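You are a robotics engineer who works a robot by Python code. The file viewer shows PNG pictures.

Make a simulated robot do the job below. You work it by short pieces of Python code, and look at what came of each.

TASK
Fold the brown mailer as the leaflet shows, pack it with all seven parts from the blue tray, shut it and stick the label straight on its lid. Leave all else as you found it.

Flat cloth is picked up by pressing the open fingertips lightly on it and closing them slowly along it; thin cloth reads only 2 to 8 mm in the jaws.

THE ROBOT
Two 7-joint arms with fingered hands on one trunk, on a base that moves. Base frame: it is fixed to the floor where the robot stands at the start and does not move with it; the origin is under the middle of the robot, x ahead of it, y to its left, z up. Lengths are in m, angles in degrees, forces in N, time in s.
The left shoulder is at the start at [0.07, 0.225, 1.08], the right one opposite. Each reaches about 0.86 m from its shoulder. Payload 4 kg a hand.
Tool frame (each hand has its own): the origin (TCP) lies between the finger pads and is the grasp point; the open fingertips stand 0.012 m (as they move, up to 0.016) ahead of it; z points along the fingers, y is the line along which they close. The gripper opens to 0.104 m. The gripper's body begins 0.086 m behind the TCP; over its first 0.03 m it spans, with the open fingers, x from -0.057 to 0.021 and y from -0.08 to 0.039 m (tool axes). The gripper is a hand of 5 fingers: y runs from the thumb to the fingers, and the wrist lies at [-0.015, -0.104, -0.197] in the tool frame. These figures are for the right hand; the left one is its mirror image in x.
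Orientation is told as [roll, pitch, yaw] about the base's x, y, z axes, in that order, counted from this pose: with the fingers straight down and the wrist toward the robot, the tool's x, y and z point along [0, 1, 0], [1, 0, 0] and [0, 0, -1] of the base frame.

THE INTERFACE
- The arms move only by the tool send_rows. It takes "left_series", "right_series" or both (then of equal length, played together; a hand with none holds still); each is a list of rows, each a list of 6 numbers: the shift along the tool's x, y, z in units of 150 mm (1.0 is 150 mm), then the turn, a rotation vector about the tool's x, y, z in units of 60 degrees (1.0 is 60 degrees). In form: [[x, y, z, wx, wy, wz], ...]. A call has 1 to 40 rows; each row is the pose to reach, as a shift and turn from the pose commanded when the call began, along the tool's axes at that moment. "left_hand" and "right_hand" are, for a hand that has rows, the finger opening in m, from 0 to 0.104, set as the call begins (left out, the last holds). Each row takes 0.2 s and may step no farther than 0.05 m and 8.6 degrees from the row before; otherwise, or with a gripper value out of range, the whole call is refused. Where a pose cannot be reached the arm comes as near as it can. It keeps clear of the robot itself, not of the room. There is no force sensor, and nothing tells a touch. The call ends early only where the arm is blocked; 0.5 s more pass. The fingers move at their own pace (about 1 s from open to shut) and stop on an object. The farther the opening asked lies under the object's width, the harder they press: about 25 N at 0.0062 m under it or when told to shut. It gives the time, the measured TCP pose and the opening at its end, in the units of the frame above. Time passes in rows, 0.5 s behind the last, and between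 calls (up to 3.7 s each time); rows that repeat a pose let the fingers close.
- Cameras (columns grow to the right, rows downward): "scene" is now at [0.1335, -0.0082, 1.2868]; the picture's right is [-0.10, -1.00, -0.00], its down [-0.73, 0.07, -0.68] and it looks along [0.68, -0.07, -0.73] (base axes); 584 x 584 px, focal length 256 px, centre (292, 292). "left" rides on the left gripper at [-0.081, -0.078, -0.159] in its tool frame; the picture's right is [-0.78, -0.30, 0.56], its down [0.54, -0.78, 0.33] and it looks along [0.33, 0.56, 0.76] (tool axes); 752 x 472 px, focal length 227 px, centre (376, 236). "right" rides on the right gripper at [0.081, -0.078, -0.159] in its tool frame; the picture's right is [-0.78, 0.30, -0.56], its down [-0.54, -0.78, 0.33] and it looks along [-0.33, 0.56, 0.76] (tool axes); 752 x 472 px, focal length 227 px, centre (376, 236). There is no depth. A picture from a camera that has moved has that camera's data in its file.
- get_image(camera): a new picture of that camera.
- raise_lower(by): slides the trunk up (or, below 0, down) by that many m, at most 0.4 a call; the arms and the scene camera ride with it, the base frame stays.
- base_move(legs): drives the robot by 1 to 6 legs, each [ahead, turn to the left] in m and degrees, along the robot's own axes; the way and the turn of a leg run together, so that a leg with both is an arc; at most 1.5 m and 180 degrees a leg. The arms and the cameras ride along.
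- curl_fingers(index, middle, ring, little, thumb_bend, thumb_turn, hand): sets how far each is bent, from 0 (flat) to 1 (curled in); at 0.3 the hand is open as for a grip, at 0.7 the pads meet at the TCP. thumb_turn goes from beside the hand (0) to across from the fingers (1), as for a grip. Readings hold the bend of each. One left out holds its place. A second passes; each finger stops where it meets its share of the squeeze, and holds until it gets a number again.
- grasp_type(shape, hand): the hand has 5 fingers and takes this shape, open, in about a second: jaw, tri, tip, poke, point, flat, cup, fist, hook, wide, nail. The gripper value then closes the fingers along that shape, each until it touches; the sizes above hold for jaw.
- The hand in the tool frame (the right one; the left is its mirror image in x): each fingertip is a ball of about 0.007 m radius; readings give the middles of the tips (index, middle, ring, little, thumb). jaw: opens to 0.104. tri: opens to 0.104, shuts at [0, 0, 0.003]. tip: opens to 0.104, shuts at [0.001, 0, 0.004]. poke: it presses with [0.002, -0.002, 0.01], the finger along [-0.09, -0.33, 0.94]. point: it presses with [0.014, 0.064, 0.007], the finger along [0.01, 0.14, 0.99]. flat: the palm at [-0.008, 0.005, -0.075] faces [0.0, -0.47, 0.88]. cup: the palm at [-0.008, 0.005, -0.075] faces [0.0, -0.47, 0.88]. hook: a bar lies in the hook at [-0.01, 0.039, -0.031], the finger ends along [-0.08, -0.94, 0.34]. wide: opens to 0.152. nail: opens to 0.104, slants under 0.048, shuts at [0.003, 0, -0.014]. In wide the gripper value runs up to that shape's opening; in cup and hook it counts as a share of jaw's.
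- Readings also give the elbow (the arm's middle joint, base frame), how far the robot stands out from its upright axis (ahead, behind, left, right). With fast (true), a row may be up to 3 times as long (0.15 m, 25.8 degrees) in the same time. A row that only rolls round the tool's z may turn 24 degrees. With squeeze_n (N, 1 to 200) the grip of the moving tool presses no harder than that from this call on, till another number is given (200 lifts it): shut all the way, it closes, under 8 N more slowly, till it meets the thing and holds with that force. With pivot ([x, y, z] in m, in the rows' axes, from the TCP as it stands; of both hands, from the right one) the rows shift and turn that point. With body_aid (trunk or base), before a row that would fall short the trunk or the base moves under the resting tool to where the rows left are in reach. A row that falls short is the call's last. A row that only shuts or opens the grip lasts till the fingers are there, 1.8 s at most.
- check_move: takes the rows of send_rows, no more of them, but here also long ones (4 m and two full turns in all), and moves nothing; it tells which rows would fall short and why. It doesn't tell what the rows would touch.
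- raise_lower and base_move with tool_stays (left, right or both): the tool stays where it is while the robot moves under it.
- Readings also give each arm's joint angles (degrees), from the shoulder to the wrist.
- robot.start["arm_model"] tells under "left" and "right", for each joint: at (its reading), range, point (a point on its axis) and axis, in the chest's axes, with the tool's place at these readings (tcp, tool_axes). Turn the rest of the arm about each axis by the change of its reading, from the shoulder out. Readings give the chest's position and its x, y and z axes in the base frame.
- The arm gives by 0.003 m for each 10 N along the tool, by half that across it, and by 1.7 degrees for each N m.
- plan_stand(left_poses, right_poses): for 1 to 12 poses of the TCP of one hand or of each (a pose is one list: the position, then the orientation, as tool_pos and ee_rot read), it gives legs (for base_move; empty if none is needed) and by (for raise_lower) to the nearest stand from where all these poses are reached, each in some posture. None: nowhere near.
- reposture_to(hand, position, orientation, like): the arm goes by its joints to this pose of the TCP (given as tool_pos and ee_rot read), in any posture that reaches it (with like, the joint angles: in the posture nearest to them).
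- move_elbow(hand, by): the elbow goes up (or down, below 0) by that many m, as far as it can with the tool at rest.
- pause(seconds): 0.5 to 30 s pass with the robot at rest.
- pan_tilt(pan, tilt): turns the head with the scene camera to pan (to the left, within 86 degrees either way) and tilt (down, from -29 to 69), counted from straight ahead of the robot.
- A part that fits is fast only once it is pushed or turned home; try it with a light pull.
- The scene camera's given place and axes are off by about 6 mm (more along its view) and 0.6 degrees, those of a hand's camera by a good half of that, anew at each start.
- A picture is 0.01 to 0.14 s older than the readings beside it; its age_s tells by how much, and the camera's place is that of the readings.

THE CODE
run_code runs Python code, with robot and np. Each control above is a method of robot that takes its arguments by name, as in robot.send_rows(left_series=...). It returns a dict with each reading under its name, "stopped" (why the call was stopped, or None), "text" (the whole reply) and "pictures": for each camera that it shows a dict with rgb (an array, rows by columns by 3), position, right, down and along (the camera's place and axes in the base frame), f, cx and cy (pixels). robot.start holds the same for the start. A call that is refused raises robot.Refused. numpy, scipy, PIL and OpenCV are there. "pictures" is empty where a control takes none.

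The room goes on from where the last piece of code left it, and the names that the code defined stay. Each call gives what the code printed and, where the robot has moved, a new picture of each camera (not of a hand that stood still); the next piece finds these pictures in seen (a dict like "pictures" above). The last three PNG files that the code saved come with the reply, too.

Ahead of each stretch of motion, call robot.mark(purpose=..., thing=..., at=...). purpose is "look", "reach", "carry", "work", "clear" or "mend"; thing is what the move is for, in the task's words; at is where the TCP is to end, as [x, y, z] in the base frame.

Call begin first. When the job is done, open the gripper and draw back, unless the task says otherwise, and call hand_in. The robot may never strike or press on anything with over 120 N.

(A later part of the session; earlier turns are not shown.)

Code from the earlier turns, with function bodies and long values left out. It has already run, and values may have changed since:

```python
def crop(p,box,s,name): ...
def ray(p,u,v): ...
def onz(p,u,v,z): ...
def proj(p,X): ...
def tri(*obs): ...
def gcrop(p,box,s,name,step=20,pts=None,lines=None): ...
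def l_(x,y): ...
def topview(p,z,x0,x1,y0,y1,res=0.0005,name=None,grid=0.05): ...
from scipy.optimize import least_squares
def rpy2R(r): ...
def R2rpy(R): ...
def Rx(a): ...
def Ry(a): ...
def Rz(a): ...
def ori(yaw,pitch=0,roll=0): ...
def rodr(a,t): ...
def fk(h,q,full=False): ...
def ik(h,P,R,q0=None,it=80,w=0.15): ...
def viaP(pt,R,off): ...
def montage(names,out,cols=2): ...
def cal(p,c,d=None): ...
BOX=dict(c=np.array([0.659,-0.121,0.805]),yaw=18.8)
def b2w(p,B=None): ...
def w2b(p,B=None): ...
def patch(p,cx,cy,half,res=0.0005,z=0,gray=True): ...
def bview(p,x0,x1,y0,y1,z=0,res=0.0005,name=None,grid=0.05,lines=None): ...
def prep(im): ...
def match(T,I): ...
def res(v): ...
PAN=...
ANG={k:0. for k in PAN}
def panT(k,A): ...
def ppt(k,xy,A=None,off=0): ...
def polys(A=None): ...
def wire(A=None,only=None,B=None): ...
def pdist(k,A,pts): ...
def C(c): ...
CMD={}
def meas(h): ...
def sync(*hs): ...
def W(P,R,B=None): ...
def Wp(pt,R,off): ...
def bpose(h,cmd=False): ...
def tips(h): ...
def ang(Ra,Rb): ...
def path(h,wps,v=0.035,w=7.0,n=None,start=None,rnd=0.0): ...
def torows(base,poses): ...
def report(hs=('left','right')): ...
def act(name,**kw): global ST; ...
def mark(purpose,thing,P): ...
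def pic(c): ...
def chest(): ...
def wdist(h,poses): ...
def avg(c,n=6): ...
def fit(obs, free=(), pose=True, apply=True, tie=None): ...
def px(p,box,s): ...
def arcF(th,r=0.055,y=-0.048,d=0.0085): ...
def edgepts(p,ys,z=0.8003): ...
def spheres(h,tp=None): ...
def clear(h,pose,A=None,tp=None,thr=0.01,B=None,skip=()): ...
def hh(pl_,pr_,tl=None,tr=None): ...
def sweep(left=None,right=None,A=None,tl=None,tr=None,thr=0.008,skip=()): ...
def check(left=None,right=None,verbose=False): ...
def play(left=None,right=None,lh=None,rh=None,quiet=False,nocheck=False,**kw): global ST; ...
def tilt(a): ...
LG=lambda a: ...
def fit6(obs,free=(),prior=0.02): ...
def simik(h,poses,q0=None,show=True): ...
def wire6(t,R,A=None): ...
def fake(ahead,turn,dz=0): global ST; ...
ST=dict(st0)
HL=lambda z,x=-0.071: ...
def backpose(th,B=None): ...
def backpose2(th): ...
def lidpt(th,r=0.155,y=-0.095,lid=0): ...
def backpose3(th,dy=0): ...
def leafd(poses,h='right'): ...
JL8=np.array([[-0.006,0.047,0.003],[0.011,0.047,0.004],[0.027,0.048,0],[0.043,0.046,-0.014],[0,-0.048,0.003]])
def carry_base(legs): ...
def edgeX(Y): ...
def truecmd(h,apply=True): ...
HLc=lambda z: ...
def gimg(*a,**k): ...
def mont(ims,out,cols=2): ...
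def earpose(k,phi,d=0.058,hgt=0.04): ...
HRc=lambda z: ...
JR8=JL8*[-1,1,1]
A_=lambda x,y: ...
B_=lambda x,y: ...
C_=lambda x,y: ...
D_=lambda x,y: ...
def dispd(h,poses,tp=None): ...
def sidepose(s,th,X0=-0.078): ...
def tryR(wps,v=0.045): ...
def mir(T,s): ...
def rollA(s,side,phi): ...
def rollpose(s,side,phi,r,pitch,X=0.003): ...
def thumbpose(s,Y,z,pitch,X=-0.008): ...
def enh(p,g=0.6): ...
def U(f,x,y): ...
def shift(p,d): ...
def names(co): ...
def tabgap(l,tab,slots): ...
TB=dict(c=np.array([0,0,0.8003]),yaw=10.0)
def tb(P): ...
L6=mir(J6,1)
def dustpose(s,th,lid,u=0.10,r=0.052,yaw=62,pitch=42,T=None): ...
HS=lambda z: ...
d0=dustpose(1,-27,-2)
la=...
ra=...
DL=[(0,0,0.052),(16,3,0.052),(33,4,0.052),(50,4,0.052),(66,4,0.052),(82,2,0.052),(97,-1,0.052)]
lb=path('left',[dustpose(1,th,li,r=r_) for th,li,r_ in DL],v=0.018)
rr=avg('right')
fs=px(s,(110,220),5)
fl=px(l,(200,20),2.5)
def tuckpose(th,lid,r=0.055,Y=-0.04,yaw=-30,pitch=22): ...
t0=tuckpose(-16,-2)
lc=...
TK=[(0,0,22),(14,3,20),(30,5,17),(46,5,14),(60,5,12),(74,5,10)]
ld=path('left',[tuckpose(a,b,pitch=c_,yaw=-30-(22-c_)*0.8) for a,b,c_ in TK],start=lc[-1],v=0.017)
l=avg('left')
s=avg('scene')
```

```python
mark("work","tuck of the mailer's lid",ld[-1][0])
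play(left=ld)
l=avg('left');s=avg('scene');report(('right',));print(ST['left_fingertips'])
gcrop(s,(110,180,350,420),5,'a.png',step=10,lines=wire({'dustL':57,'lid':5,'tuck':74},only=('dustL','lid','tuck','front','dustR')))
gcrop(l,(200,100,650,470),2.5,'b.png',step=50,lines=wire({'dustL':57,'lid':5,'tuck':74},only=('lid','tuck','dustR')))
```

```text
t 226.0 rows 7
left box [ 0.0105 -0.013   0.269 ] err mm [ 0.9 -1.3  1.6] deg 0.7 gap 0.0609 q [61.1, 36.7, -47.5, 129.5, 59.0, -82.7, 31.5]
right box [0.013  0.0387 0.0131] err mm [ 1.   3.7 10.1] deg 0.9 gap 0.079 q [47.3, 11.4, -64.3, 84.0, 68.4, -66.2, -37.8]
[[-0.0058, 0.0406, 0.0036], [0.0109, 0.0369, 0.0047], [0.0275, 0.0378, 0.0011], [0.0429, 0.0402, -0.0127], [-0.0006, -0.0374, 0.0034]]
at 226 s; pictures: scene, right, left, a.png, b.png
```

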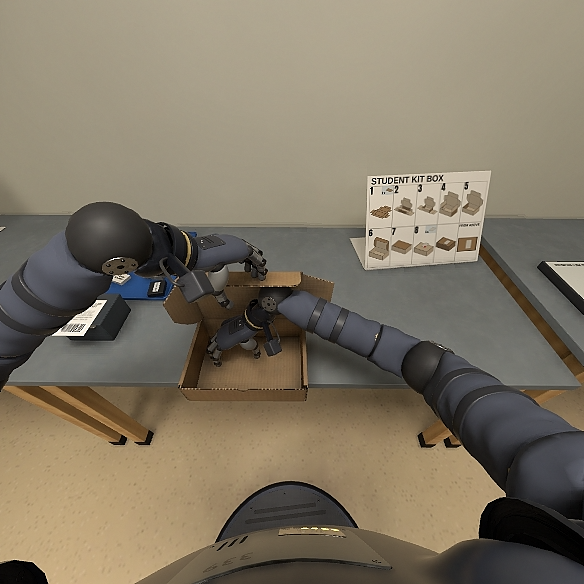

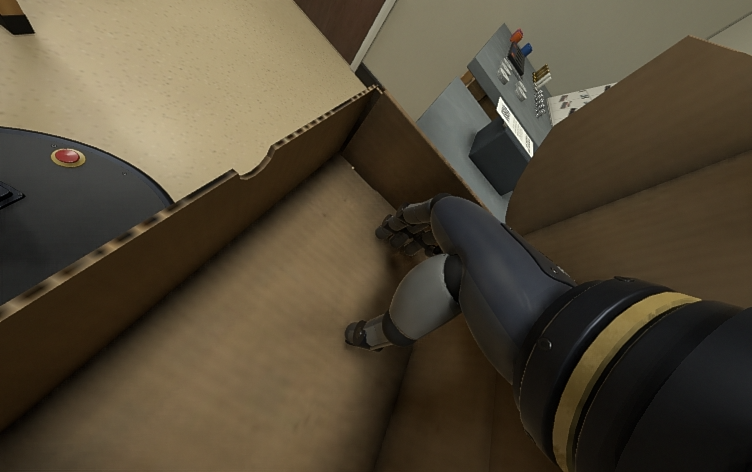

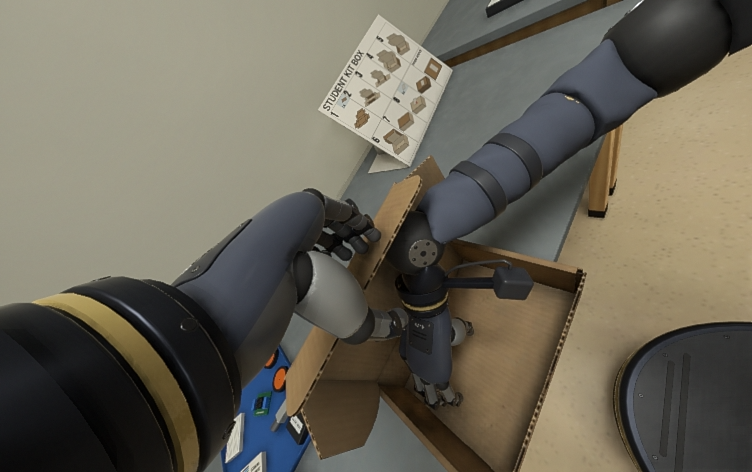

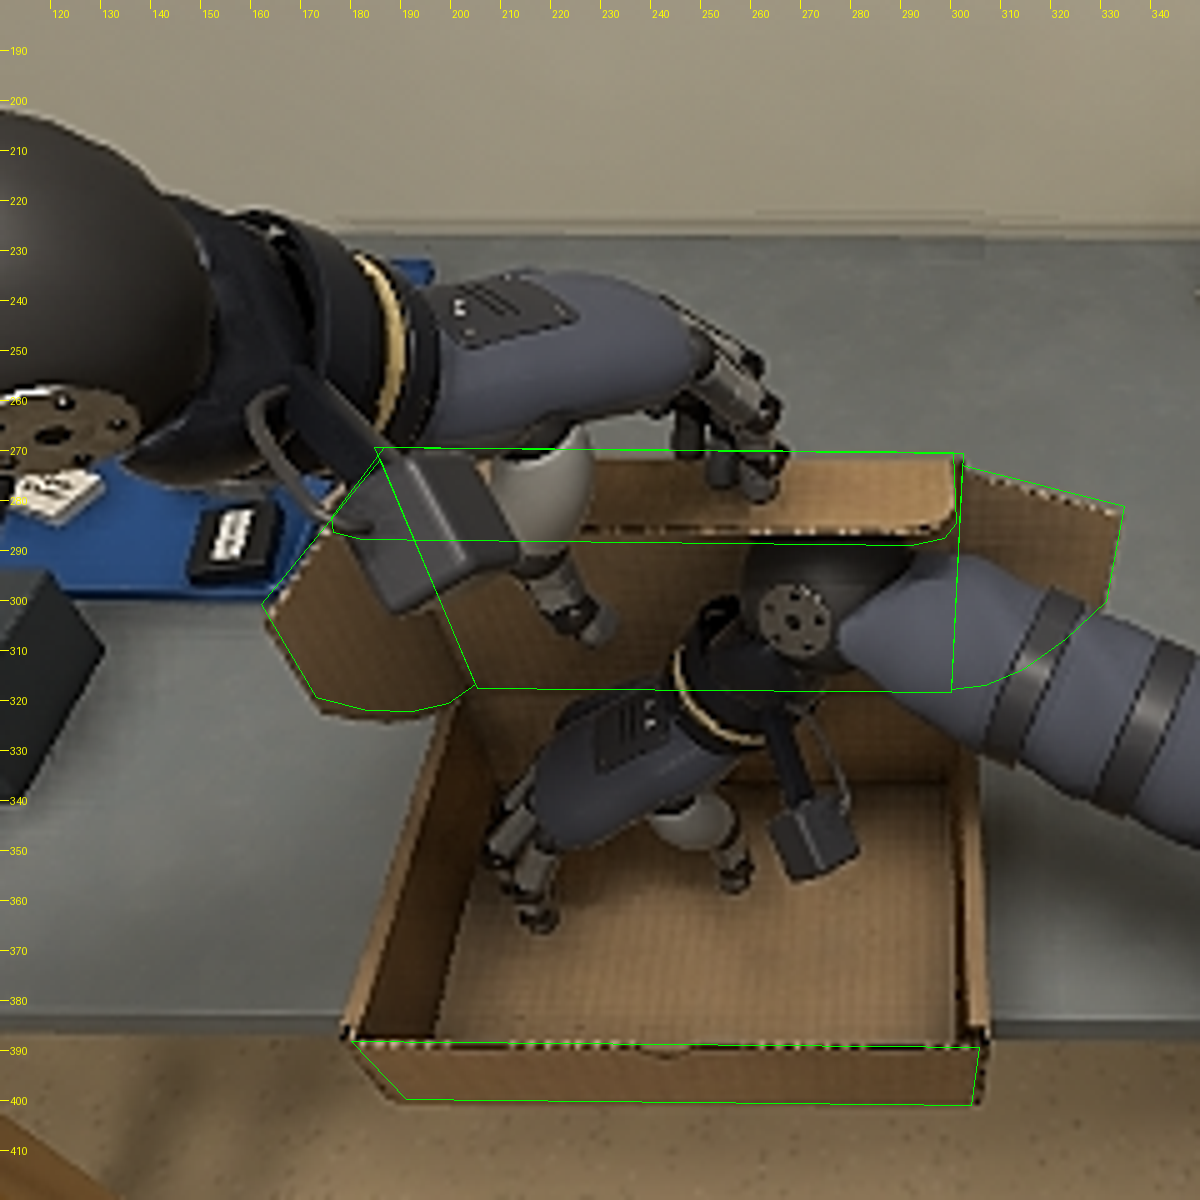

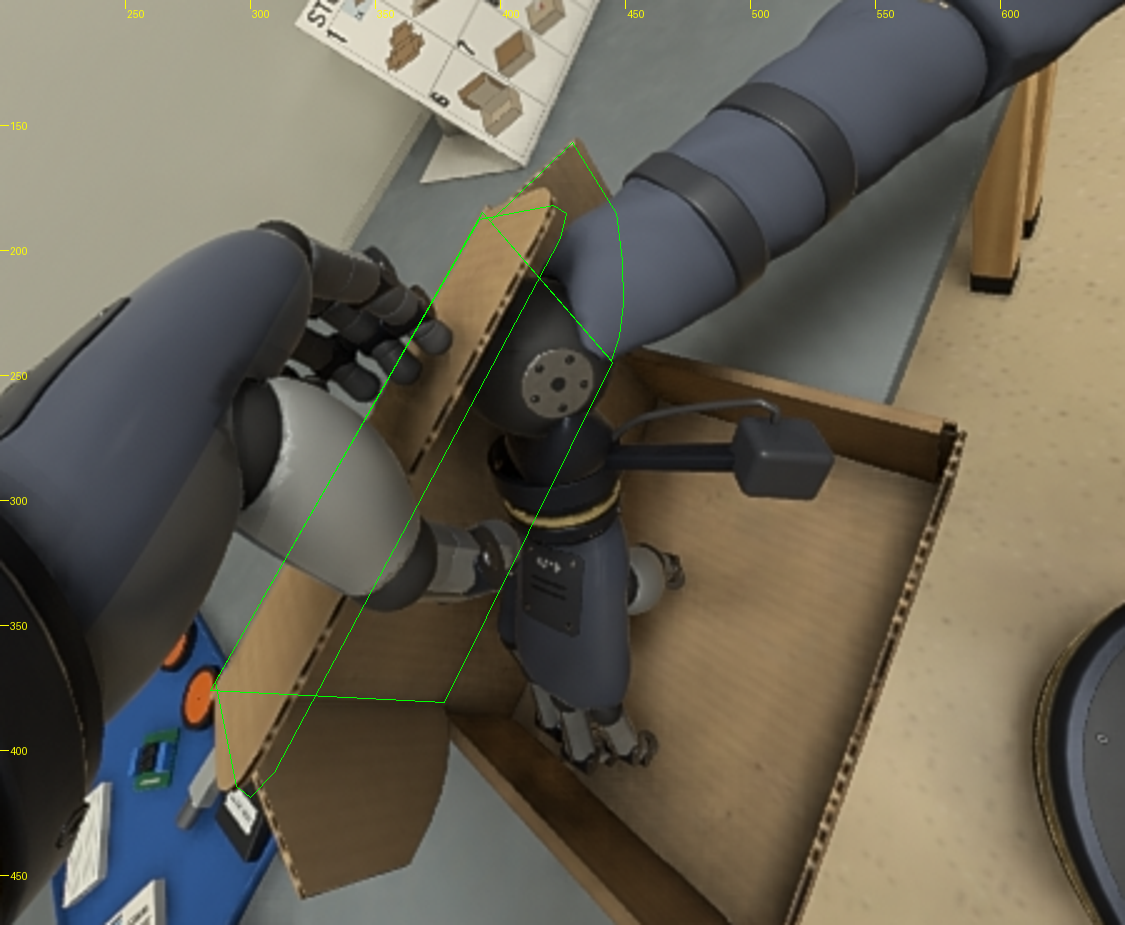

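```python
ANG.update(dustL=58,lid=0.5,tuck=46)
HF=lambda z:W((-0.003,0.03,z),ori(-45,0))
le=[tuckpose(87,5.5,pitch=9,yaw=-41)]
lf=path('left',[W((-0.012,0.0,0.305),ori(-45,6)),W((-0.045,0.06,0.29),ori(-56,2)),W((-0.035,0.05,0.19),ori(-52,0)),W((-0.01,0.033,0.10),ori(-46,0)),HF(0.03),HF(0.004)+(0.013,)],start=le[-1],v=0.034,rnd=0.7)
dR0=dustpose(-1,-25,0.5,u=0.088,r=0.056)
rf=[CMD['right']]*2+path('right',[W((0.008,0.03,0.035),ori(92,0)),W((0.0,0.0,0.075),ori(78,2)),W((0.0,-0.07,0.115),ori(68,10)),W((0.025,-0.22,0.14),ori(64,30)),W((0.112,-0.25,0.143),ori(62,40)),dR0],v=0.038,rnd=0.7)
print(len(le+lf),len(rf))
sweep(le+lf,rf,tl=JL8,tr=JR8,skip=('floor',),thr=0.01)
print(wdist('left',le+lf).round(2),wdist('right',rf).round(2))
_=simik('left',(le+lf)[::2]);print();_=simik('right',rf[::2]);check(le+lf,rf,True)
```

```text
15 16
0 L {'tuck:ring': -8, 'tuck:middle': -7, 'tuck:little': -7, 'tuck:little_tip': -3, 'tuck:index': 9} R {'table:thumb_tip': -8, 'table:index_tip': -7, 'table:middle_tip': -7, 'table:ring_tip': -4, 'table:middle': 0, 'table:index': 1, 'lid:wrist': 4, 'table:thumb': 4, 'table:ring': 4} (9, 'index_tip', 'wrist')
1 L {'tuck:ring': -7, 'tuck:little_tip': -1, 'tuck:ring_tip': 0, 'tuck:middle': 1, 'tuck:little': 4} R {'table:thumb_tip': -8, 'table:index_tip': -7, 'table:middle_tip': -7, 'table:ring_tip': -4, 'table:middle': 0, 'table:index': 1, 'lid:wrist': 4, 'table:thumb': 4, 'table:ring': 4} 
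2 L {'tuck:ring_tip': 7} R {} 
11 L {} R {'dustR:little_tip': 10} 
12 L {} R {'dustR:middle_tip': 3, 'dustR:middle': 5} 
13 L {'table:thumb_tip': 6, 'table:middle_tip': 6, 'table:index_tip': 7, 'table:ring_tip': 10} R {'dustR:index_tip': 10} 
14 L {'table:middle_tip': -7, 'table:thumb_tip': -7, 'table:index_tip': -6, 'table:ring_tip': -3, 'table:middle': 1, 'table:index': 2, 'table:thumb': 5, 'table:ring': 5} R {} 
15 L {'table:middle_tip': -7, 'table:thumb_tip': -7, 'table:index_tip': -6, 'table:ring_tip': -3, 'table:middle': 1, 'table:index': 2, 'table:thumb': 5, 'table:ring': 5} R {'dustR:index': 2} 
[0.31 0.31 0.31 0.31 0.31 0.31 0.3  0.31 0.31 0.33 0.34 0.35 0.37 0.38 0.38] [0.51 0.51 0.48 0.45 0.43 0.4  0.36 0.34 0.33 0.33 0.33 0.35 0.38 0.41 0.42 0.42]
[ 61.  38. -50. 129.  60. -80.  30.] err 0 margin 15 elbow [-0.17  0.35  0.28]
[ 70.  42. -48. 128.  76. -83.  25.] err 0 margin 16 elbow [-0.17  0.36  0.32]
[ 67.  52. -46. 129.  88. -80.  10.] err 0 margin 15 elbow [-0.22  0.4   0.33]
[ 60.  53. -52. 131.  78. -74.  11.] err 0 margin 13 elbow [-0.23  0.4   0.31]
[ 54.  51. -59. 129.  66. -69.  14.] err 0 margin 15 elbow [-0.23  0.39  0.28]
[ 48.  48. -63. 123.  54. -63.  17.] err 0 margin 21 elbow [-0.24  0.38  0.25]
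[ 43.  46. -66. 117.  47. -57.  15.] err 0 margin 27 elbow [-0.25  0.37  0.23]
[ 40.  45. -67. 114.  45. -53.  14.] err 0 margin 30 elbow [-0.25  0.36  0.22]

[ 47.  12. -65.  83.  69. -65. -38.] err 0 margin 35 elbow [-0.1  -0.34  0.18]
[ 48.  14. -65.  90.  65. -66. -26.] err 0 margin 37 elbow [-0.09 -0.36  0.19]
[ 47.  21. -63. 104.  56. -67.  -6.] err 0 margin 40 elbow [-0.1  -0.39  0.19]
[ 43.  32. -58. 118.  53. -64.   4.] err 0 margin 26 elbow [-0.12 -0.46  0.2 ]
[ 35.  48. -50. 125.  59. -51.  -0.] err 0 margin 19 elbow [-0.18 -0.54  0.22]
[ 27.  65. -44. 125.  80. -30. -19.] err 0 margin 19 elbow [-0.23 -0.6   0.27]
[ 18.  67. -35. 115. 114. -26. -54.] err 0 margin 29 elbow [-0.25 -0.61  0.27]
[ 18.  56. -27. 104. 118. -33. -64.] err 0 margin 40 elbow [-0.24 -0.58  0.22]
CHECK ['every row is in reach']
at 226 s; pictures: scene
```

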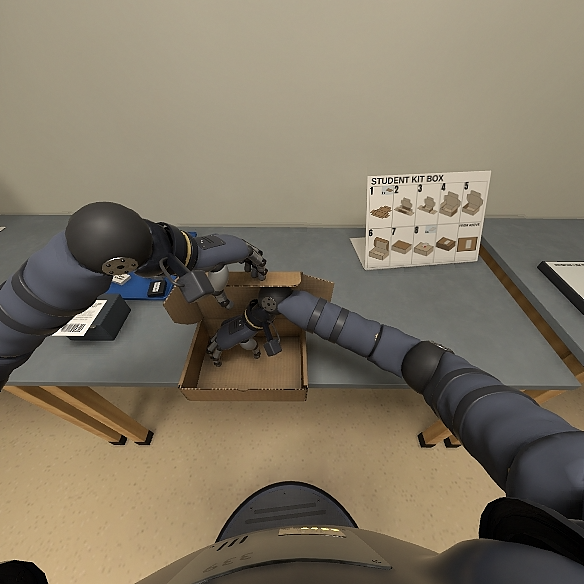

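```python
dR0=dustpose(-1,-22,0.5,u=0.088,r=0.056,yaw=76,T=JR8)
rf=[CMD['right']]*3+path('right',[W((0.008,0.03,0.035),ori(92,0)),W((0.0,0.0,0.075),ori(82,2)),W((-0.002,-0.07,0.115),ori(76,10)),W((0.025,-0.24,0.13),ori(78,30)),W((0.112,-0.268,0.135),ori(76,40)),dR0],v=0.038,rnd=0.7)
lf=path('left',[W((-0.008,-0.003,0.31),ori(-45,6)),W((-0.045,0.06,0.295),ori(-56,2)),W((-0.035,0.05,0.19),ori(-52,0)),W((-0.01,0.033,0.10),ori(-46,0)),HF(0.03),HF(0.004)+(0.013,)],start=le[-1],v=0.032,rnd=0.7)
print(len(le*2+lf),len(rf))
sweep(le*2+lf,rf,tl=L6,tr=JR8,skip=('floor',),thr=0.004)
print(np.array(simik('right',rf,show=False))[:,5].round())
mark("reach","right dust flap of the mailer's lid (left hand takes over the floor)",dR0[0])
play(le*2+lf,rf)
l=avg('left');s=avg('scene');rr=avg('right')
gcrop(s,(130,210,390,420),4.5,'a.png',step=10,lines=wire(only=('dustL','lid','tuck','front','dustR')))
```

```text
17 17
0 L {'tuck:ring': -9, 'tuck:middle': -9, 'tuck:little': -8, 'tuck:little_tip': 3} R {'table:thumb_tip': -8, 'table:index_tip': -7, 'table:middle_tip': -7, 'table:ring_tip': -4, 'table:middle': 0, 'table:index': 1, 'lid:wrist': 4, 'table:thumb': 4} (10, 'index_tip', 'wrist')
1 L {'tuck:ring': -9, 'tuck:middle': -9, 'tuck:little': -8, 'tuck:little_tip': 3} R {'table:thumb_tip': -8, 'table:index_tip': -7, 'table:middle_tip': -7, 'table:ring_tip': -4, 'table:middle': 0, 'table:index': 1, 'lid:wrist': 4, 'table:thumb': 4} (10, 'index_tip', 'wrist')
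2 L {'tuck:ring': -4, 'tuck:little_tip': -4, 'tuck:middle': 2, 'tuck:little': 2, 'tuck:ring_tip': 3} R {'table:thumb_tip': -8, 'table:index_tip': -7, 'table:middle_tip': -7, 'table:ring_tip': -4, 'table:middle': 0, 'table:index': 1, 'lid:wrist': 4, 'table:thumb': 4} 
16 L {'table:index_tip': -7, 'table:middle_tip': -7, 'table:thumb_tip': -7, 'table:ring_tip': -3, 'table:index': 1, 'table:middle': 1} R {} 
[-65. -65. -65. -65. -66. -66. -63. -59. -53. -46. -42. -42. -46. -52. -58. -59. -58.]
t 230.6 rows 17
left box [-0.0011  0.028   0.0134] err mm [ 1.9 -2.   9.4] deg 0.4 gap 0.0631 q [32.7, 41.4, -56.3, 115.0, 44.7, -60.2, 8.2]
right box [ 0.1213 -0.2084  0.1365] err mm [ 0.8 -1.3 -0.3] deg 0.1 gap 0.0816 q [26.1, 45.0, -27.1, 90.4, 121.8, -53.5, -73.7]
at 231 s; pictures: scene, right, left, a.png
```

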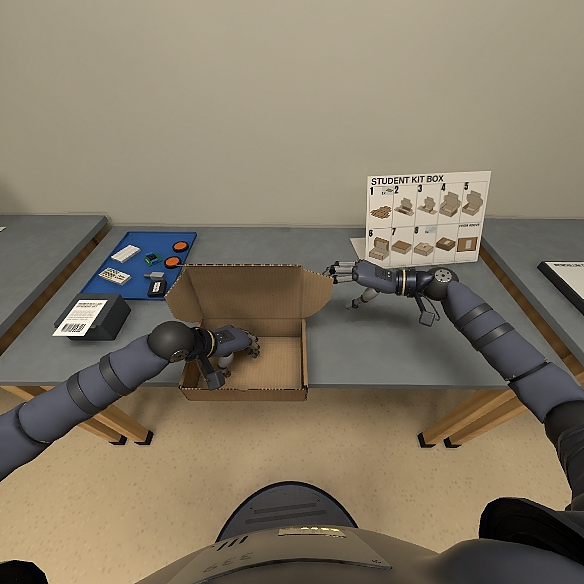

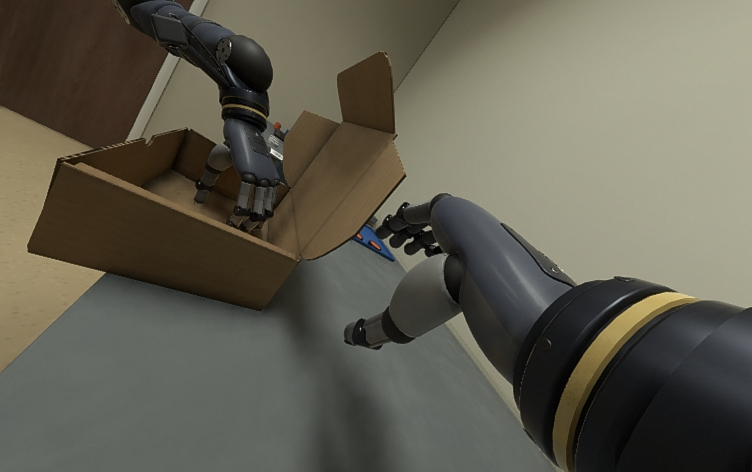

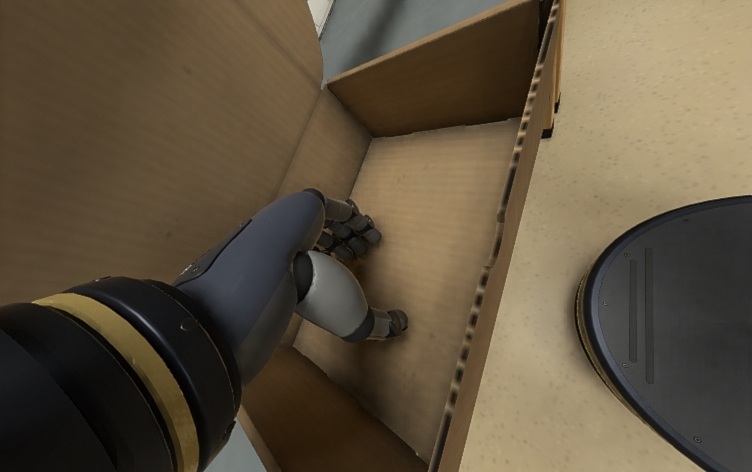

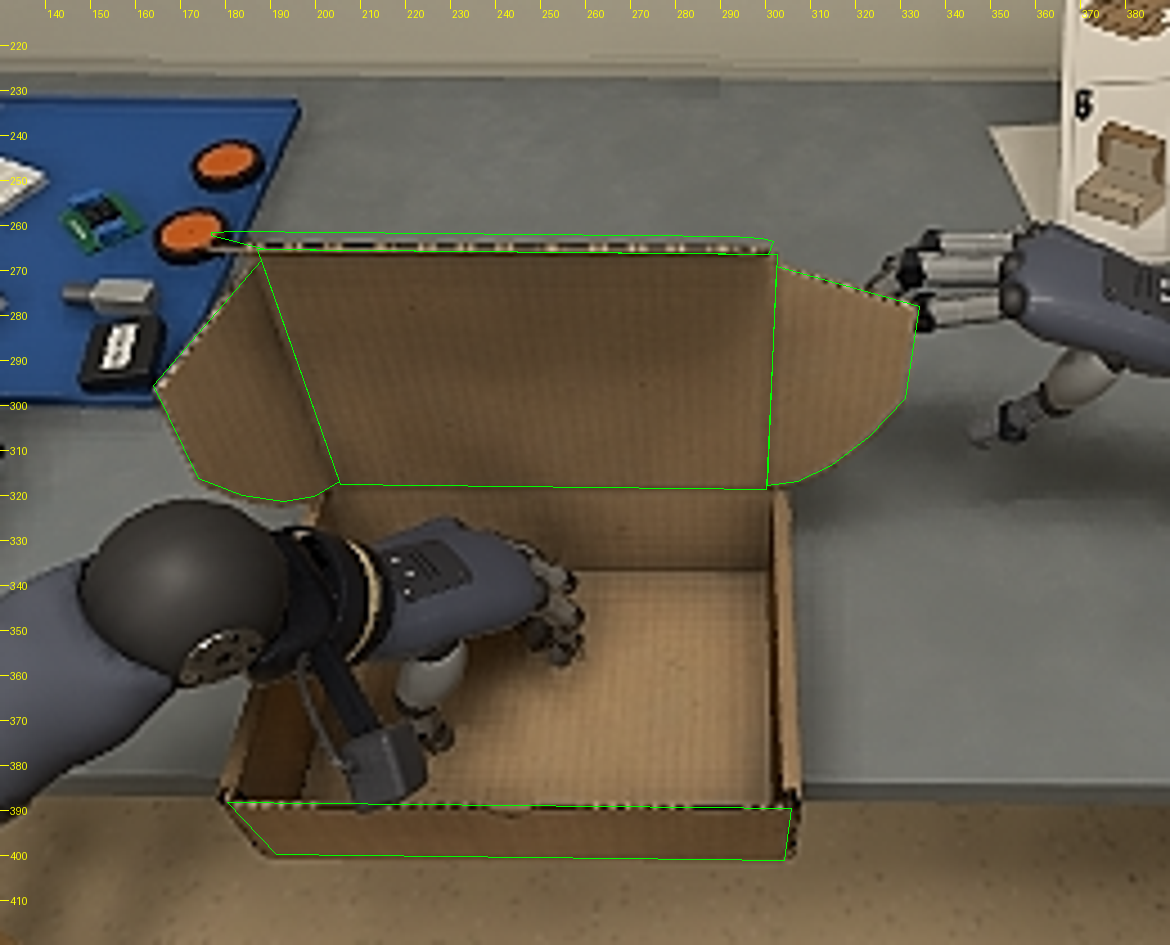

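```python
ANG.update(tuck=50)
DR=[(0,1),(9,8),(22,15),(38,16),(54,13),(70,8),(84,4),(98,1.5)]
rb=path('right',[dustpose(-1,th,li,u=0.088,r=0.056,yaw=76,T=JR8) for th,li in DR],v=0.017)
for th,li in DR:
    p=dustpose(-1,th,li,u=0.088,r=0.056,yaw=76,T=JR8);print(th,clear('right',p,{'dustR':th,'lid':li},JR8,0.004),clear('left',meas('left'),{'dustR':th,'lid':li+5},L6,0.01,skip=('floor',)).keys())
mark("work","right dust flap of the mailer's lid",rb[-1][0])
play(right=rb)
l=avg('left');s=avg('scene');rr=avg('right');report(('left',))
gcrop(s,(130,210,390,420),4.5,'a.png',step=10,lines=wire({'dustR':98,'lid':1.5},only=('dustL','lid','tuck','front','dustR')))
gcrop(rr,(100,30,550,380),2.5,'b.png',step=50,lines=wire({'dustR':98,'lid':1.5},only=('lid','tuck','dustR')))
```

```text
0 {'dustR:index': -7, 'dustR:index_tip': 0} dict_keys(['table:index_tip', 'table:middle_tip', 'table:thumb_tip', 'table:ring_tip'])
9 {'dustR:index': -2, 'dustR:index_tip': 0} dict_keys(['table:index_tip', 'table:middle_tip', 'table:thumb_tip', 'table:ring_tip'])
22 {'dustR:index_tip': 0, 'dustR:index': 2} dict_keys(['table:index_tip', 'table:middle_tip', 'table:thumb_tip', 'table:ring_tip'])
38 {'dustR:index_tip': 0, 'dustR:index': 3} dict_keys(['table:index_tip', 'table:middle_tip', 'table:thumb_tip', 'table:ring_tip'])
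54 {'dustR:index_tip': 0, 'dustR:index': 3} dict_keys(['table:index_tip', 'table:middle_tip', 'table:thumb_tip', 'table:ring_tip'])
70 {'dustR:index_tip': 0, 'dustR:index': 4} dict_keys(['table:index_tip', 'table:middle_tip', 'table:thumb_tip', 'table:ring_tip'])
84 {'dustR:index_tip': 0} dict_keys(['table:index_tip', 'table:middle_tip', 'table:thumb_tip', 'table:ring_tip'])
98 {'dustR:index_tip': 0, 'dustR:middle_tip': 1, 'dustR:middle': 4} dict_keys(['table:index_tip', 'table:middle_tip', 'table:thumb_tip', 'table:ring_tip'])
t 232.9 rows 9
right box [ 0.0348 -0.1581  0.1402] err mm [0.9 0.5 0.2] deg 0.2 gap 0.0818 q [15.7, 50.3, -29.0, 111.8, 114.9, -38.9, -64.6]
left box [-0.0007  0.0278  0.0129] err mm [ 2.3 -2.2  8.9] deg 0.3 gap 0.0597 q [32.6, 41.4, -56.3, 115.0, 44.6, -59.9, 8.2]
at 233 s; pictures: scene, right, left, a.png, b.png
```

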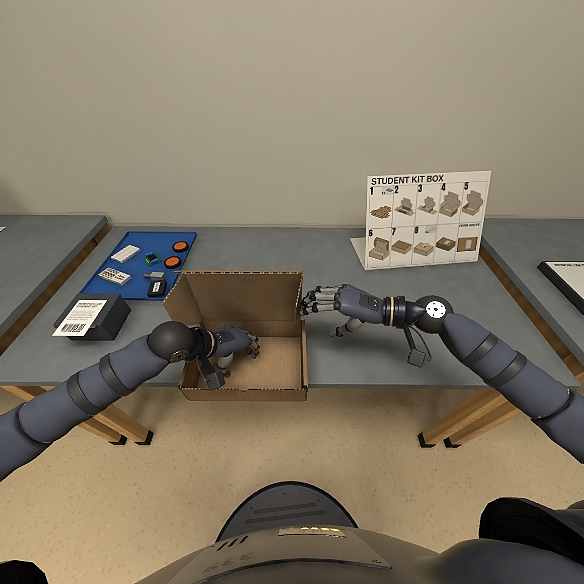

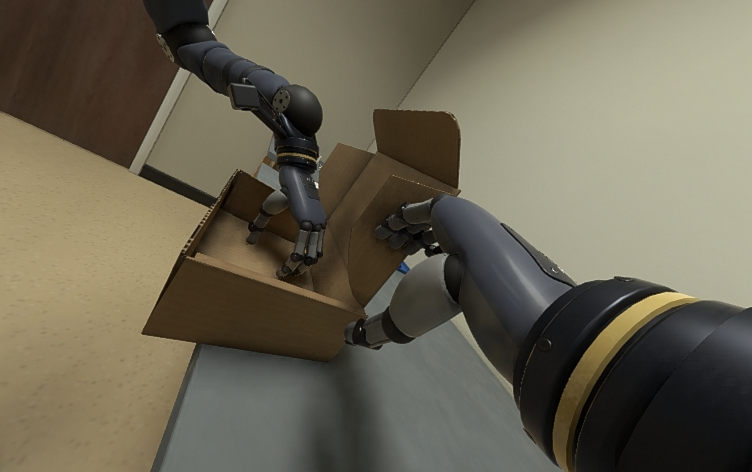

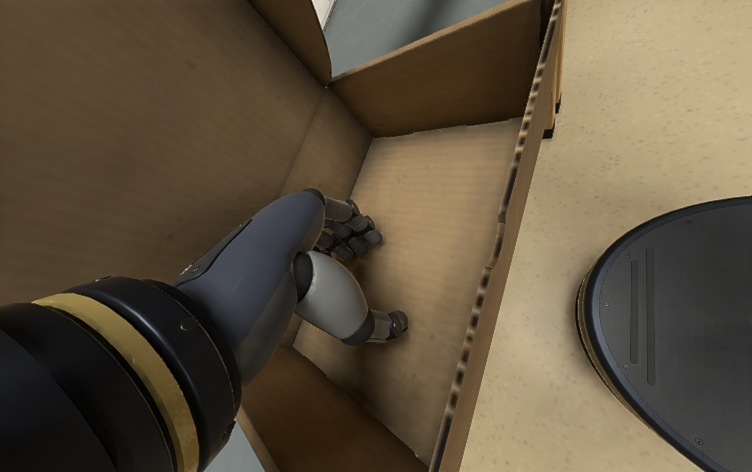

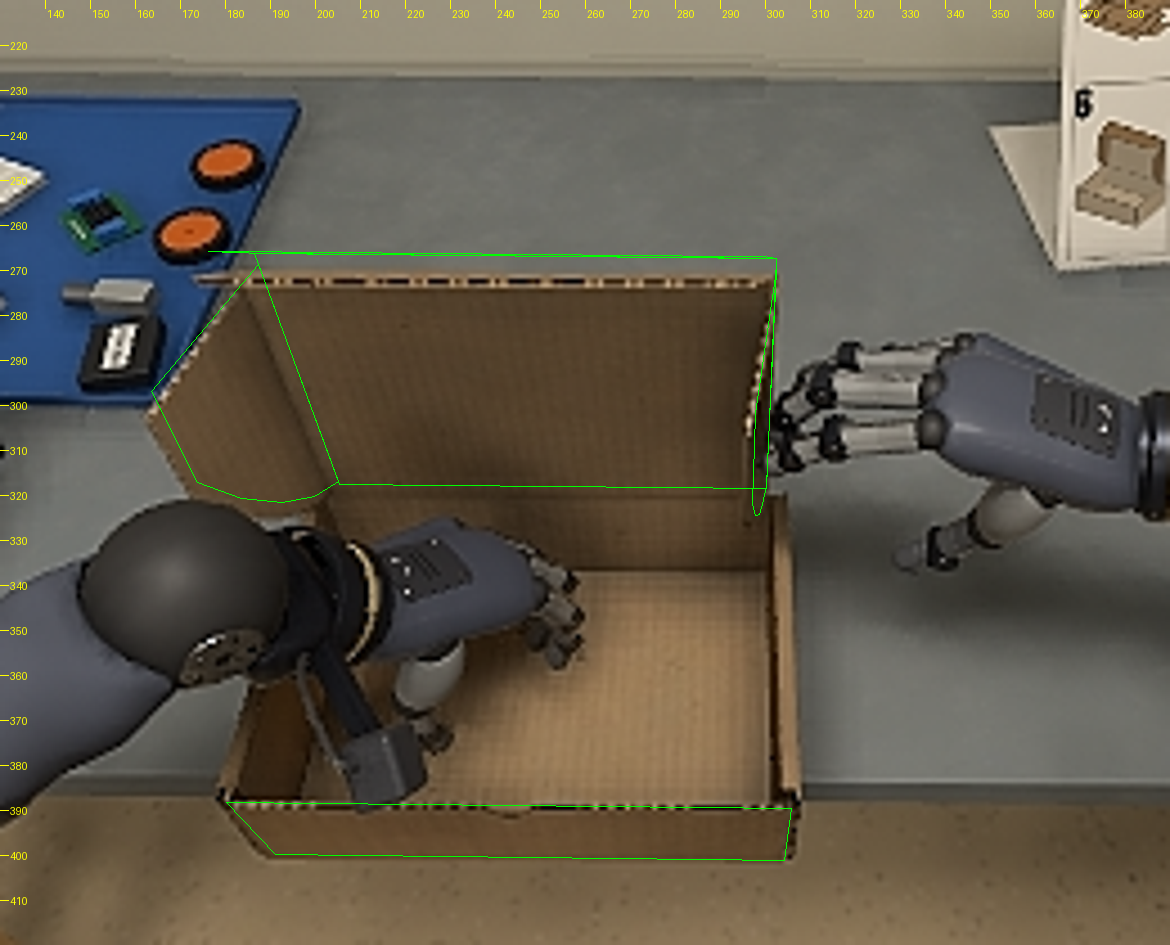

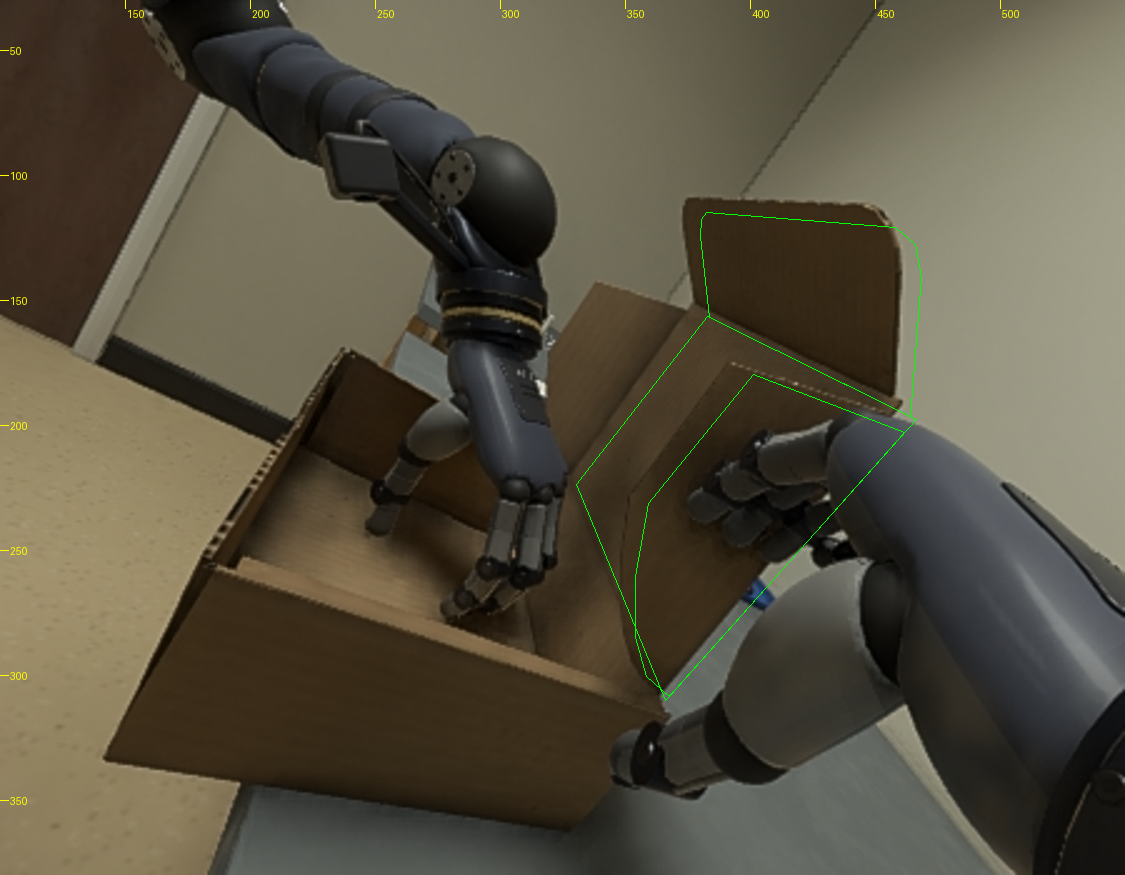

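```python
ANG.update(dustR=62,lid=2)
def TW(P,R=None): return (b2w(P,TB),Rz(10)@R) if R is not None else b2w(P,TB)
print(tb(BOX['c']),BOX['yaw'])
B2=dict(c=TW((0.715,-0.14,0)),yaw=10.0)
bx,by,bh=ST['robot x, y, heading'];b0=tb([bx,by,0.8]);print(b0,bh-10)
def drive(st,legs,n=12):
    x,y,h=st;out=[]
    for d,t in legs:
        for i in range(n):
            hm=np.radians(h+t/n/2);x+=d/n*np.cos(hm);y+=d/n*np.sin(hm);h+=t/n;out.append((x,y,h))
    return out
goal=(0.245,-0.10,-4)
def res_(v): return np.array(drive((b0[0],b0[1],bh-10),[[0.0,v[0]],[v[1],0],[0.17,goal[2]-(bh-10)-v[0]]])[-1][:2])-goal[:2]
sol=least_squares(res_,[65,0.08]).x;LEGS=[[0.0,round(sol[0],1)],[round(sol[1],3),0],[0.17,round(goal[2]-(bh-10)-sol[0],1)]];print(LEGS)
def rel(P,R,st=None):  # pose given relative to the base (z above table) -> world
    x,y,h=st or ST['robot x, y, heading'];return np.array([x,y,0.8003])+Rz(h)@np.array(P,float),Rz(h)@R
parkR=((0.37,-0.30,0.135),ori(74,28));parkL=((0.43,0.30,0.20),ori(-35,8))
for x,y,h in drive((bx,by,bh),LEGS,6):
    a_=clear('right',rel(*parkR,(x,y,h)),None,JR8,0.03,B=B2);b_=clear('left',rel(*parkL,(x,y,h)),None,L6,0.03,B=B2)
    print(np.round([x,y,h],2),list(a_.items())[:2],list(b_.items())[:2],dispd('left',[rel(*parkL,(x,y,h))],L6))
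```

```text
[ 0.53   -0.2026  0.    ] 9.870100617044514
[ 0.0954 -0.3035 -0.0003] 5.800000000000001
[[0.0, np.float64(71.7)], [np.float64(0.113), 0], [0.17, np.float64(-81.5)]]
[ 0.15 -0.28 27.75] [] [] 0.163
[ 0.15 -0.28 39.7 ] [] [] 0.227
[ 0.15 -0.28 51.65] [] [] 0.319
[ 0.15 -0.28 63.6 ] [] [] 0.421
[ 0.15 -0.28 75.55] [] [] 0.529
[ 0.15 -0.28 87.5 ] [] [] 0.634
[ 0.15 -0.26 87.5 ] [] [] 0.63
[ 0.15 -0.24 87.5 ] [] [] 0.626
[ 0.15 -0.23 87.5 ] [] [] 0.622
[ 0.15 -0.21 87.5 ] [] [] 0.618
[ 0.15 -0.19 87.5 ] [] [] 0.614
[ 0.15 -0.17 87.5 ] [] [] 0.611
[ 0.16 -0.14 73.92] [('tuck:wrist', 11)] [] 0.487
[ 0.17 -0.12 60.33] [('tuck:wrist', -3), ('front:thumb_tip', 25)] [] 0.359
[ 0.18 -0.09 46.75] [('dustR:wrist', 3), ('tuck:wrist', 27)] [] 0.233
[ 0.21 -0.07 33.17] [('sideR:thumb_tip', 22), ('stripR:thumb_tip', 22)] [] 0.133
[ 0.23 -0.06 19.58] [] [] 0.108
[ 0.26 -0.06  6.  ] [] [] 0.108
at 233 s; pictures: none, as the robot has not moved
```

```python
def res_(v): return np.array(drive((b0[0],b0[1],bh-10),[[0.03,v[0]],[v[1],0],[0.05,goal[2]-(bh-10)-v[0]]])[-1][:2])-goal[:2]
sol=least_squares(res_,[55,0.18]).x;LEGS=[[0.03,round(float(sol[0]),1)],[round(float(sol[1]),3),0],[0.05,round(float(goal[2]-(bh-10)-sol[0]),1)]];print(LEGS)
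parkR=((0.36,-0.28,0.235),ori(66,14))
rp=path('right',[W((0.03,-0.215,0.145),ori(76,38)),rel(*parkR)],v=0.03,rnd=0.5)
qs=simik('right',rp)
c0,A0=chest();el=A0.T@(A0@fk('right',qs[-1],True)[2][3]);print('elbow rel',el)
for x,y,h in drive((bx,by,bh),LEGS,6):
    a_=clear('right',rel(*parkR,(x,y,h)),None,JR8,0.06,B=B2);b_=clear('left',rel(*parkL,(x,y,h)),None,L6,0.06,B=B2)
    e_=np.array([x,y,1.1975])+Rz(h)@el
    print(np.round([x,y,h],2),list(a_.items())[:2],list(b_.items())[:2],np.round(w2b(e_,B2),2))
```

```text
[[0.03, 56.9], [0.185, 0], [0.05, -66.7]]
[ 12.  53. -24. 112. 116. -42. -64.] err 0 margin 32 elbow [-0.26 -0.57  0.2 ]
[  9.  56. -18. 113. 117. -46. -64.] err 0 margin 31 elbow [-0.27 -0.58  0.21]
[  6.  61. -14. 117. 116. -47. -59.] err 0 margin 27 elbow [-0.28 -0.6   0.23]
[  2.  66.  -8. 120. 116. -48. -55.] err 0 margin 24 elbow [-0.29 -0.62  0.26]
[ -4.  71.   0. 123. 116. -50. -51.] err 0 margin 21 elbow [-0.3  -0.63  0.29]
[-13.  73.  13. 125. 116. -53. -47.] err 0 margin 19 elbow [-0.31 -0.64  0.31]
[-19.  72.  25. 127. 114. -61. -43.] err 0 margin 17 elbow [-0.33 -0.64  0.3 ]
[-20.  70.  33. 128. 113. -70. -38.] err 0 margin 16 elbow [-0.33 -0.63  0.29]
elbow rel [ 0.0492 -0.538  -0.1038]
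[ 0.15 -0.28 25.28] [] [] [-0.43 -0.67  0.29]
[ 0.16 -0.28 34.77] [] [] [-0.34 -0.63  0.29]
[ 0.16 -0.27 44.25] [] [] [-0.26 -0.58  0.29]
[ 0.16 -0.27 53.73] [] [] [-0.19 -0.51  0.29]
[ 0.17 -0.27 63.22] [] [] [-0.14 -0.43  0.29]
[ 0.17 -0.26 72.7 ] [] [] [-0.1  -0.35  0.29]
[ 0.18 -0.23 72.7 ] [] [] [-0.08 -0.32  0.29]
[ 0.19 -0.2  72.7 ] [] [] [-0.07 -0.3   0.29]
[ 0.19 -0.17 72.7 ] [] [] [-0.05 -0.27  0.29]
[ 0.2  -0.14 72.7 ] [] [] [-0.04 -0.24  0.29]
[ 0.21 -0.12 72.7 ] [] [] [-0.02 -0.21  0.29]
[ 0.22 -0.09 72.7 ] [('tuck:wrist', 59)] [] [-0.01 -0.19  0.29]
[ 0.23 -0.08 61.58] [('tuck:palm', 41), ('tuck:wrist', 43)] [] [-0.05 -0.27  0.29]
[ 0.23 -0.07 50.47] [('tuck:palm', 33), ('tuck:little', 34)] [] [-0.11 -0.35  0.29]
[ 0.24 -0.07 39.35] [('tuck:little', 29), ('tuck:palm', 30)] [] [-0.19 -0.41  0.29]
[ 0.24 -0.06 28.23] [('tuck:little', 40), ('tuck:palm', 46)] [] [-0.27 -0.46  0.29]
[ 0.25 -0.06 17.12] [] [] [-0.36 -0.49  0.29]
[ 0.26 -0.06  6.  ] [] [] [-0.46 -0.5   0.29]
at 233 s; pictures: none, as the robot has not moved
```

```python
def armd(pts,rads,B,A=None):
    A={**ANG,**(A or {})};q=w2b(np.array(pts),B);return min((float((pdist(k,A,q)-rads).min()),k) for k in PAN)
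def legs_for(fin,goal):
    f=lambda v:[[0.0,v[0]],[v[1],0],[0.05,goal[2]-(bh-10)-v[0]],[fin,0]]
    sol=least_squares(lambda v:np.array(drive((b0[0],b0[1],bh-10),f(v))[-1][:2])-goal[:2],[65,0.18]).x
    return [[round(float(a),3),round(float(b),1)] for a,b in f(sol)]
wr=np.array(parkR[0])+parkR[1]@np.array([-0.015,-0.104,-0.197]);e0=np.array([el[0],el[1],0.3972+el[2]])
for fin in (0.0,0.06,0.10):
    LEGS=legs_for(fin,goal);o=[]
    for x,y,h in drive((bx,by,bh),LEGS,8):
        pts=[np.array([x,y,0.8003])+Rz(h)@(wr*(1-t)+e0*t) for t in np.linspace(0,1,6)]
        a_=clear('right',rel(*parkR,(x,y,h)),None,JR8,0.2,B=B2)
        o.append((round(armd(pts,np.linspace(0.045,0.065,6),B2)[0],3),min([v for k,v in a_.items()] or [200])))
    print(LEGS,np.min(o,0))
```

```text
[[0.0, 53.5], [0.211, 0.0], [0.05, -63.3], [0.0, 0.0]] [ 0.007 31.   ]
[[0.0, 68.2], [0.188, 0.0], [0.05, -78.0], [0.06, 0.0]] [ 0.011 81.   ]
[[0.0, 79.3], [0.182, 0.0], [0.05, -89.1], [0.1, 0.0]] [  0.038 106.   ]
at 233 s; pictures: none, as the robot has not moved
```

```python
goal=(0.25,-0.15,-9);B2=dict(c=TW((0.72,-0.175,0)),yaw=6.0)
parkR=((0.34,-0.28,0.265),ori(66,14))
rp=path('right',[W((0.03,-0.215,0.145),ori(76,38)),rel(*parkR)],v=0.03,rnd=0.5)
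qs=simik('right',rp,show=False);print(np.round(qs[-1]));el=fk('right',qs[-1],True)[2][3]
wr=np.array(parkR[0])+parkR[1]@np.array([-0.015,-0.104,-0.197]);e0=np.array([el[0],el[1],0.3972+el[2]])
f=lambda v:[[0.03,v[0]],[v[1],0],[0.04,goal[2]-(bh-10)-v[0]]]
sol=least_squares(lambda v:np.array(drive((b0[0],b0[1],bh-10),f(v))[-1][:2])-goal[:2],[50,0.15]).x;LEGS=[[round(float(a),3),round(float(b),1)] for a,b in f(sol)];o=[]
for x,y,h in drive((bx,by,bh),LEGS,8):
    pts=[np.array([x,y,0.8003])+Rz(h)@(wr*(1-t)+e0*t) for t in np.linspace(0,1,6)]
    a_=clear('right',rel(*parkR,(x,y,h)),None,JR8,0.2,B=B2)
    o.append((round(armd(pts,np.linspace(0.045,0.065,6),B2)[0],3),min([v for k,v in a_.items()] or [200])))
print(LEGS,np.min(o,0))
Pm,Rm=bpose('left');h0=W((Pm[0],Pm[1],0.009),ori(-45,0));h1=W((Pm[0],Pm[1],0.009),ori(-45,0),B2)
mid=(h0[0]*0.92+h1[0]*0.08,h0[1]);end=(h0[0]*0.06+h1[0]*0.94,h1[1])
ls=[CMD['left']]*3+[h0]+path('left',[mid+(0.012,),end+(0.026,),h1+(0.008,)],start=h0)
print(len(ls),len(rp),wdist('left',ls).round(2))
mark("carry","mailer, slid fully onto the table",h1[0])
play(ls,rp)
s=avg('scene');l=avg('left')
gcrop(s,(150,200,370,380),5,'a.png',step=10,lines=wire(B=B2))
```

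```text
[-19.  67.  40. 131. 115. -76. -33.]
[[0.03, 47.2], [0.156, 0.0], [0.04, -62.0]] [ 0.037 51.   ]
14 9 [0.38 0.38 0.38 0.38 0.39 0.41 0.43 0.45 0.47 0.49 0.52 0.54 0.55 0.56]
t 236.4 rows 14
left box [0.1916 0.055  0.0142] err mm [ 0.5 -0.8  5.2] deg 0.4 gap 0.0586 q [52.7, 23.2, -55.8, 66.3, 68.1, -56.1, -26.7]
right box [-0.0644 -0.3452  0.2659] err mm [2.9 0.1 0.9] deg 0.2 gap 0.0818 q [33.0, 113.5, -38.9, 130.9, 151.0, -42.6, -67.7]
at 236 s; pictures: scene, right, left, a.png
```

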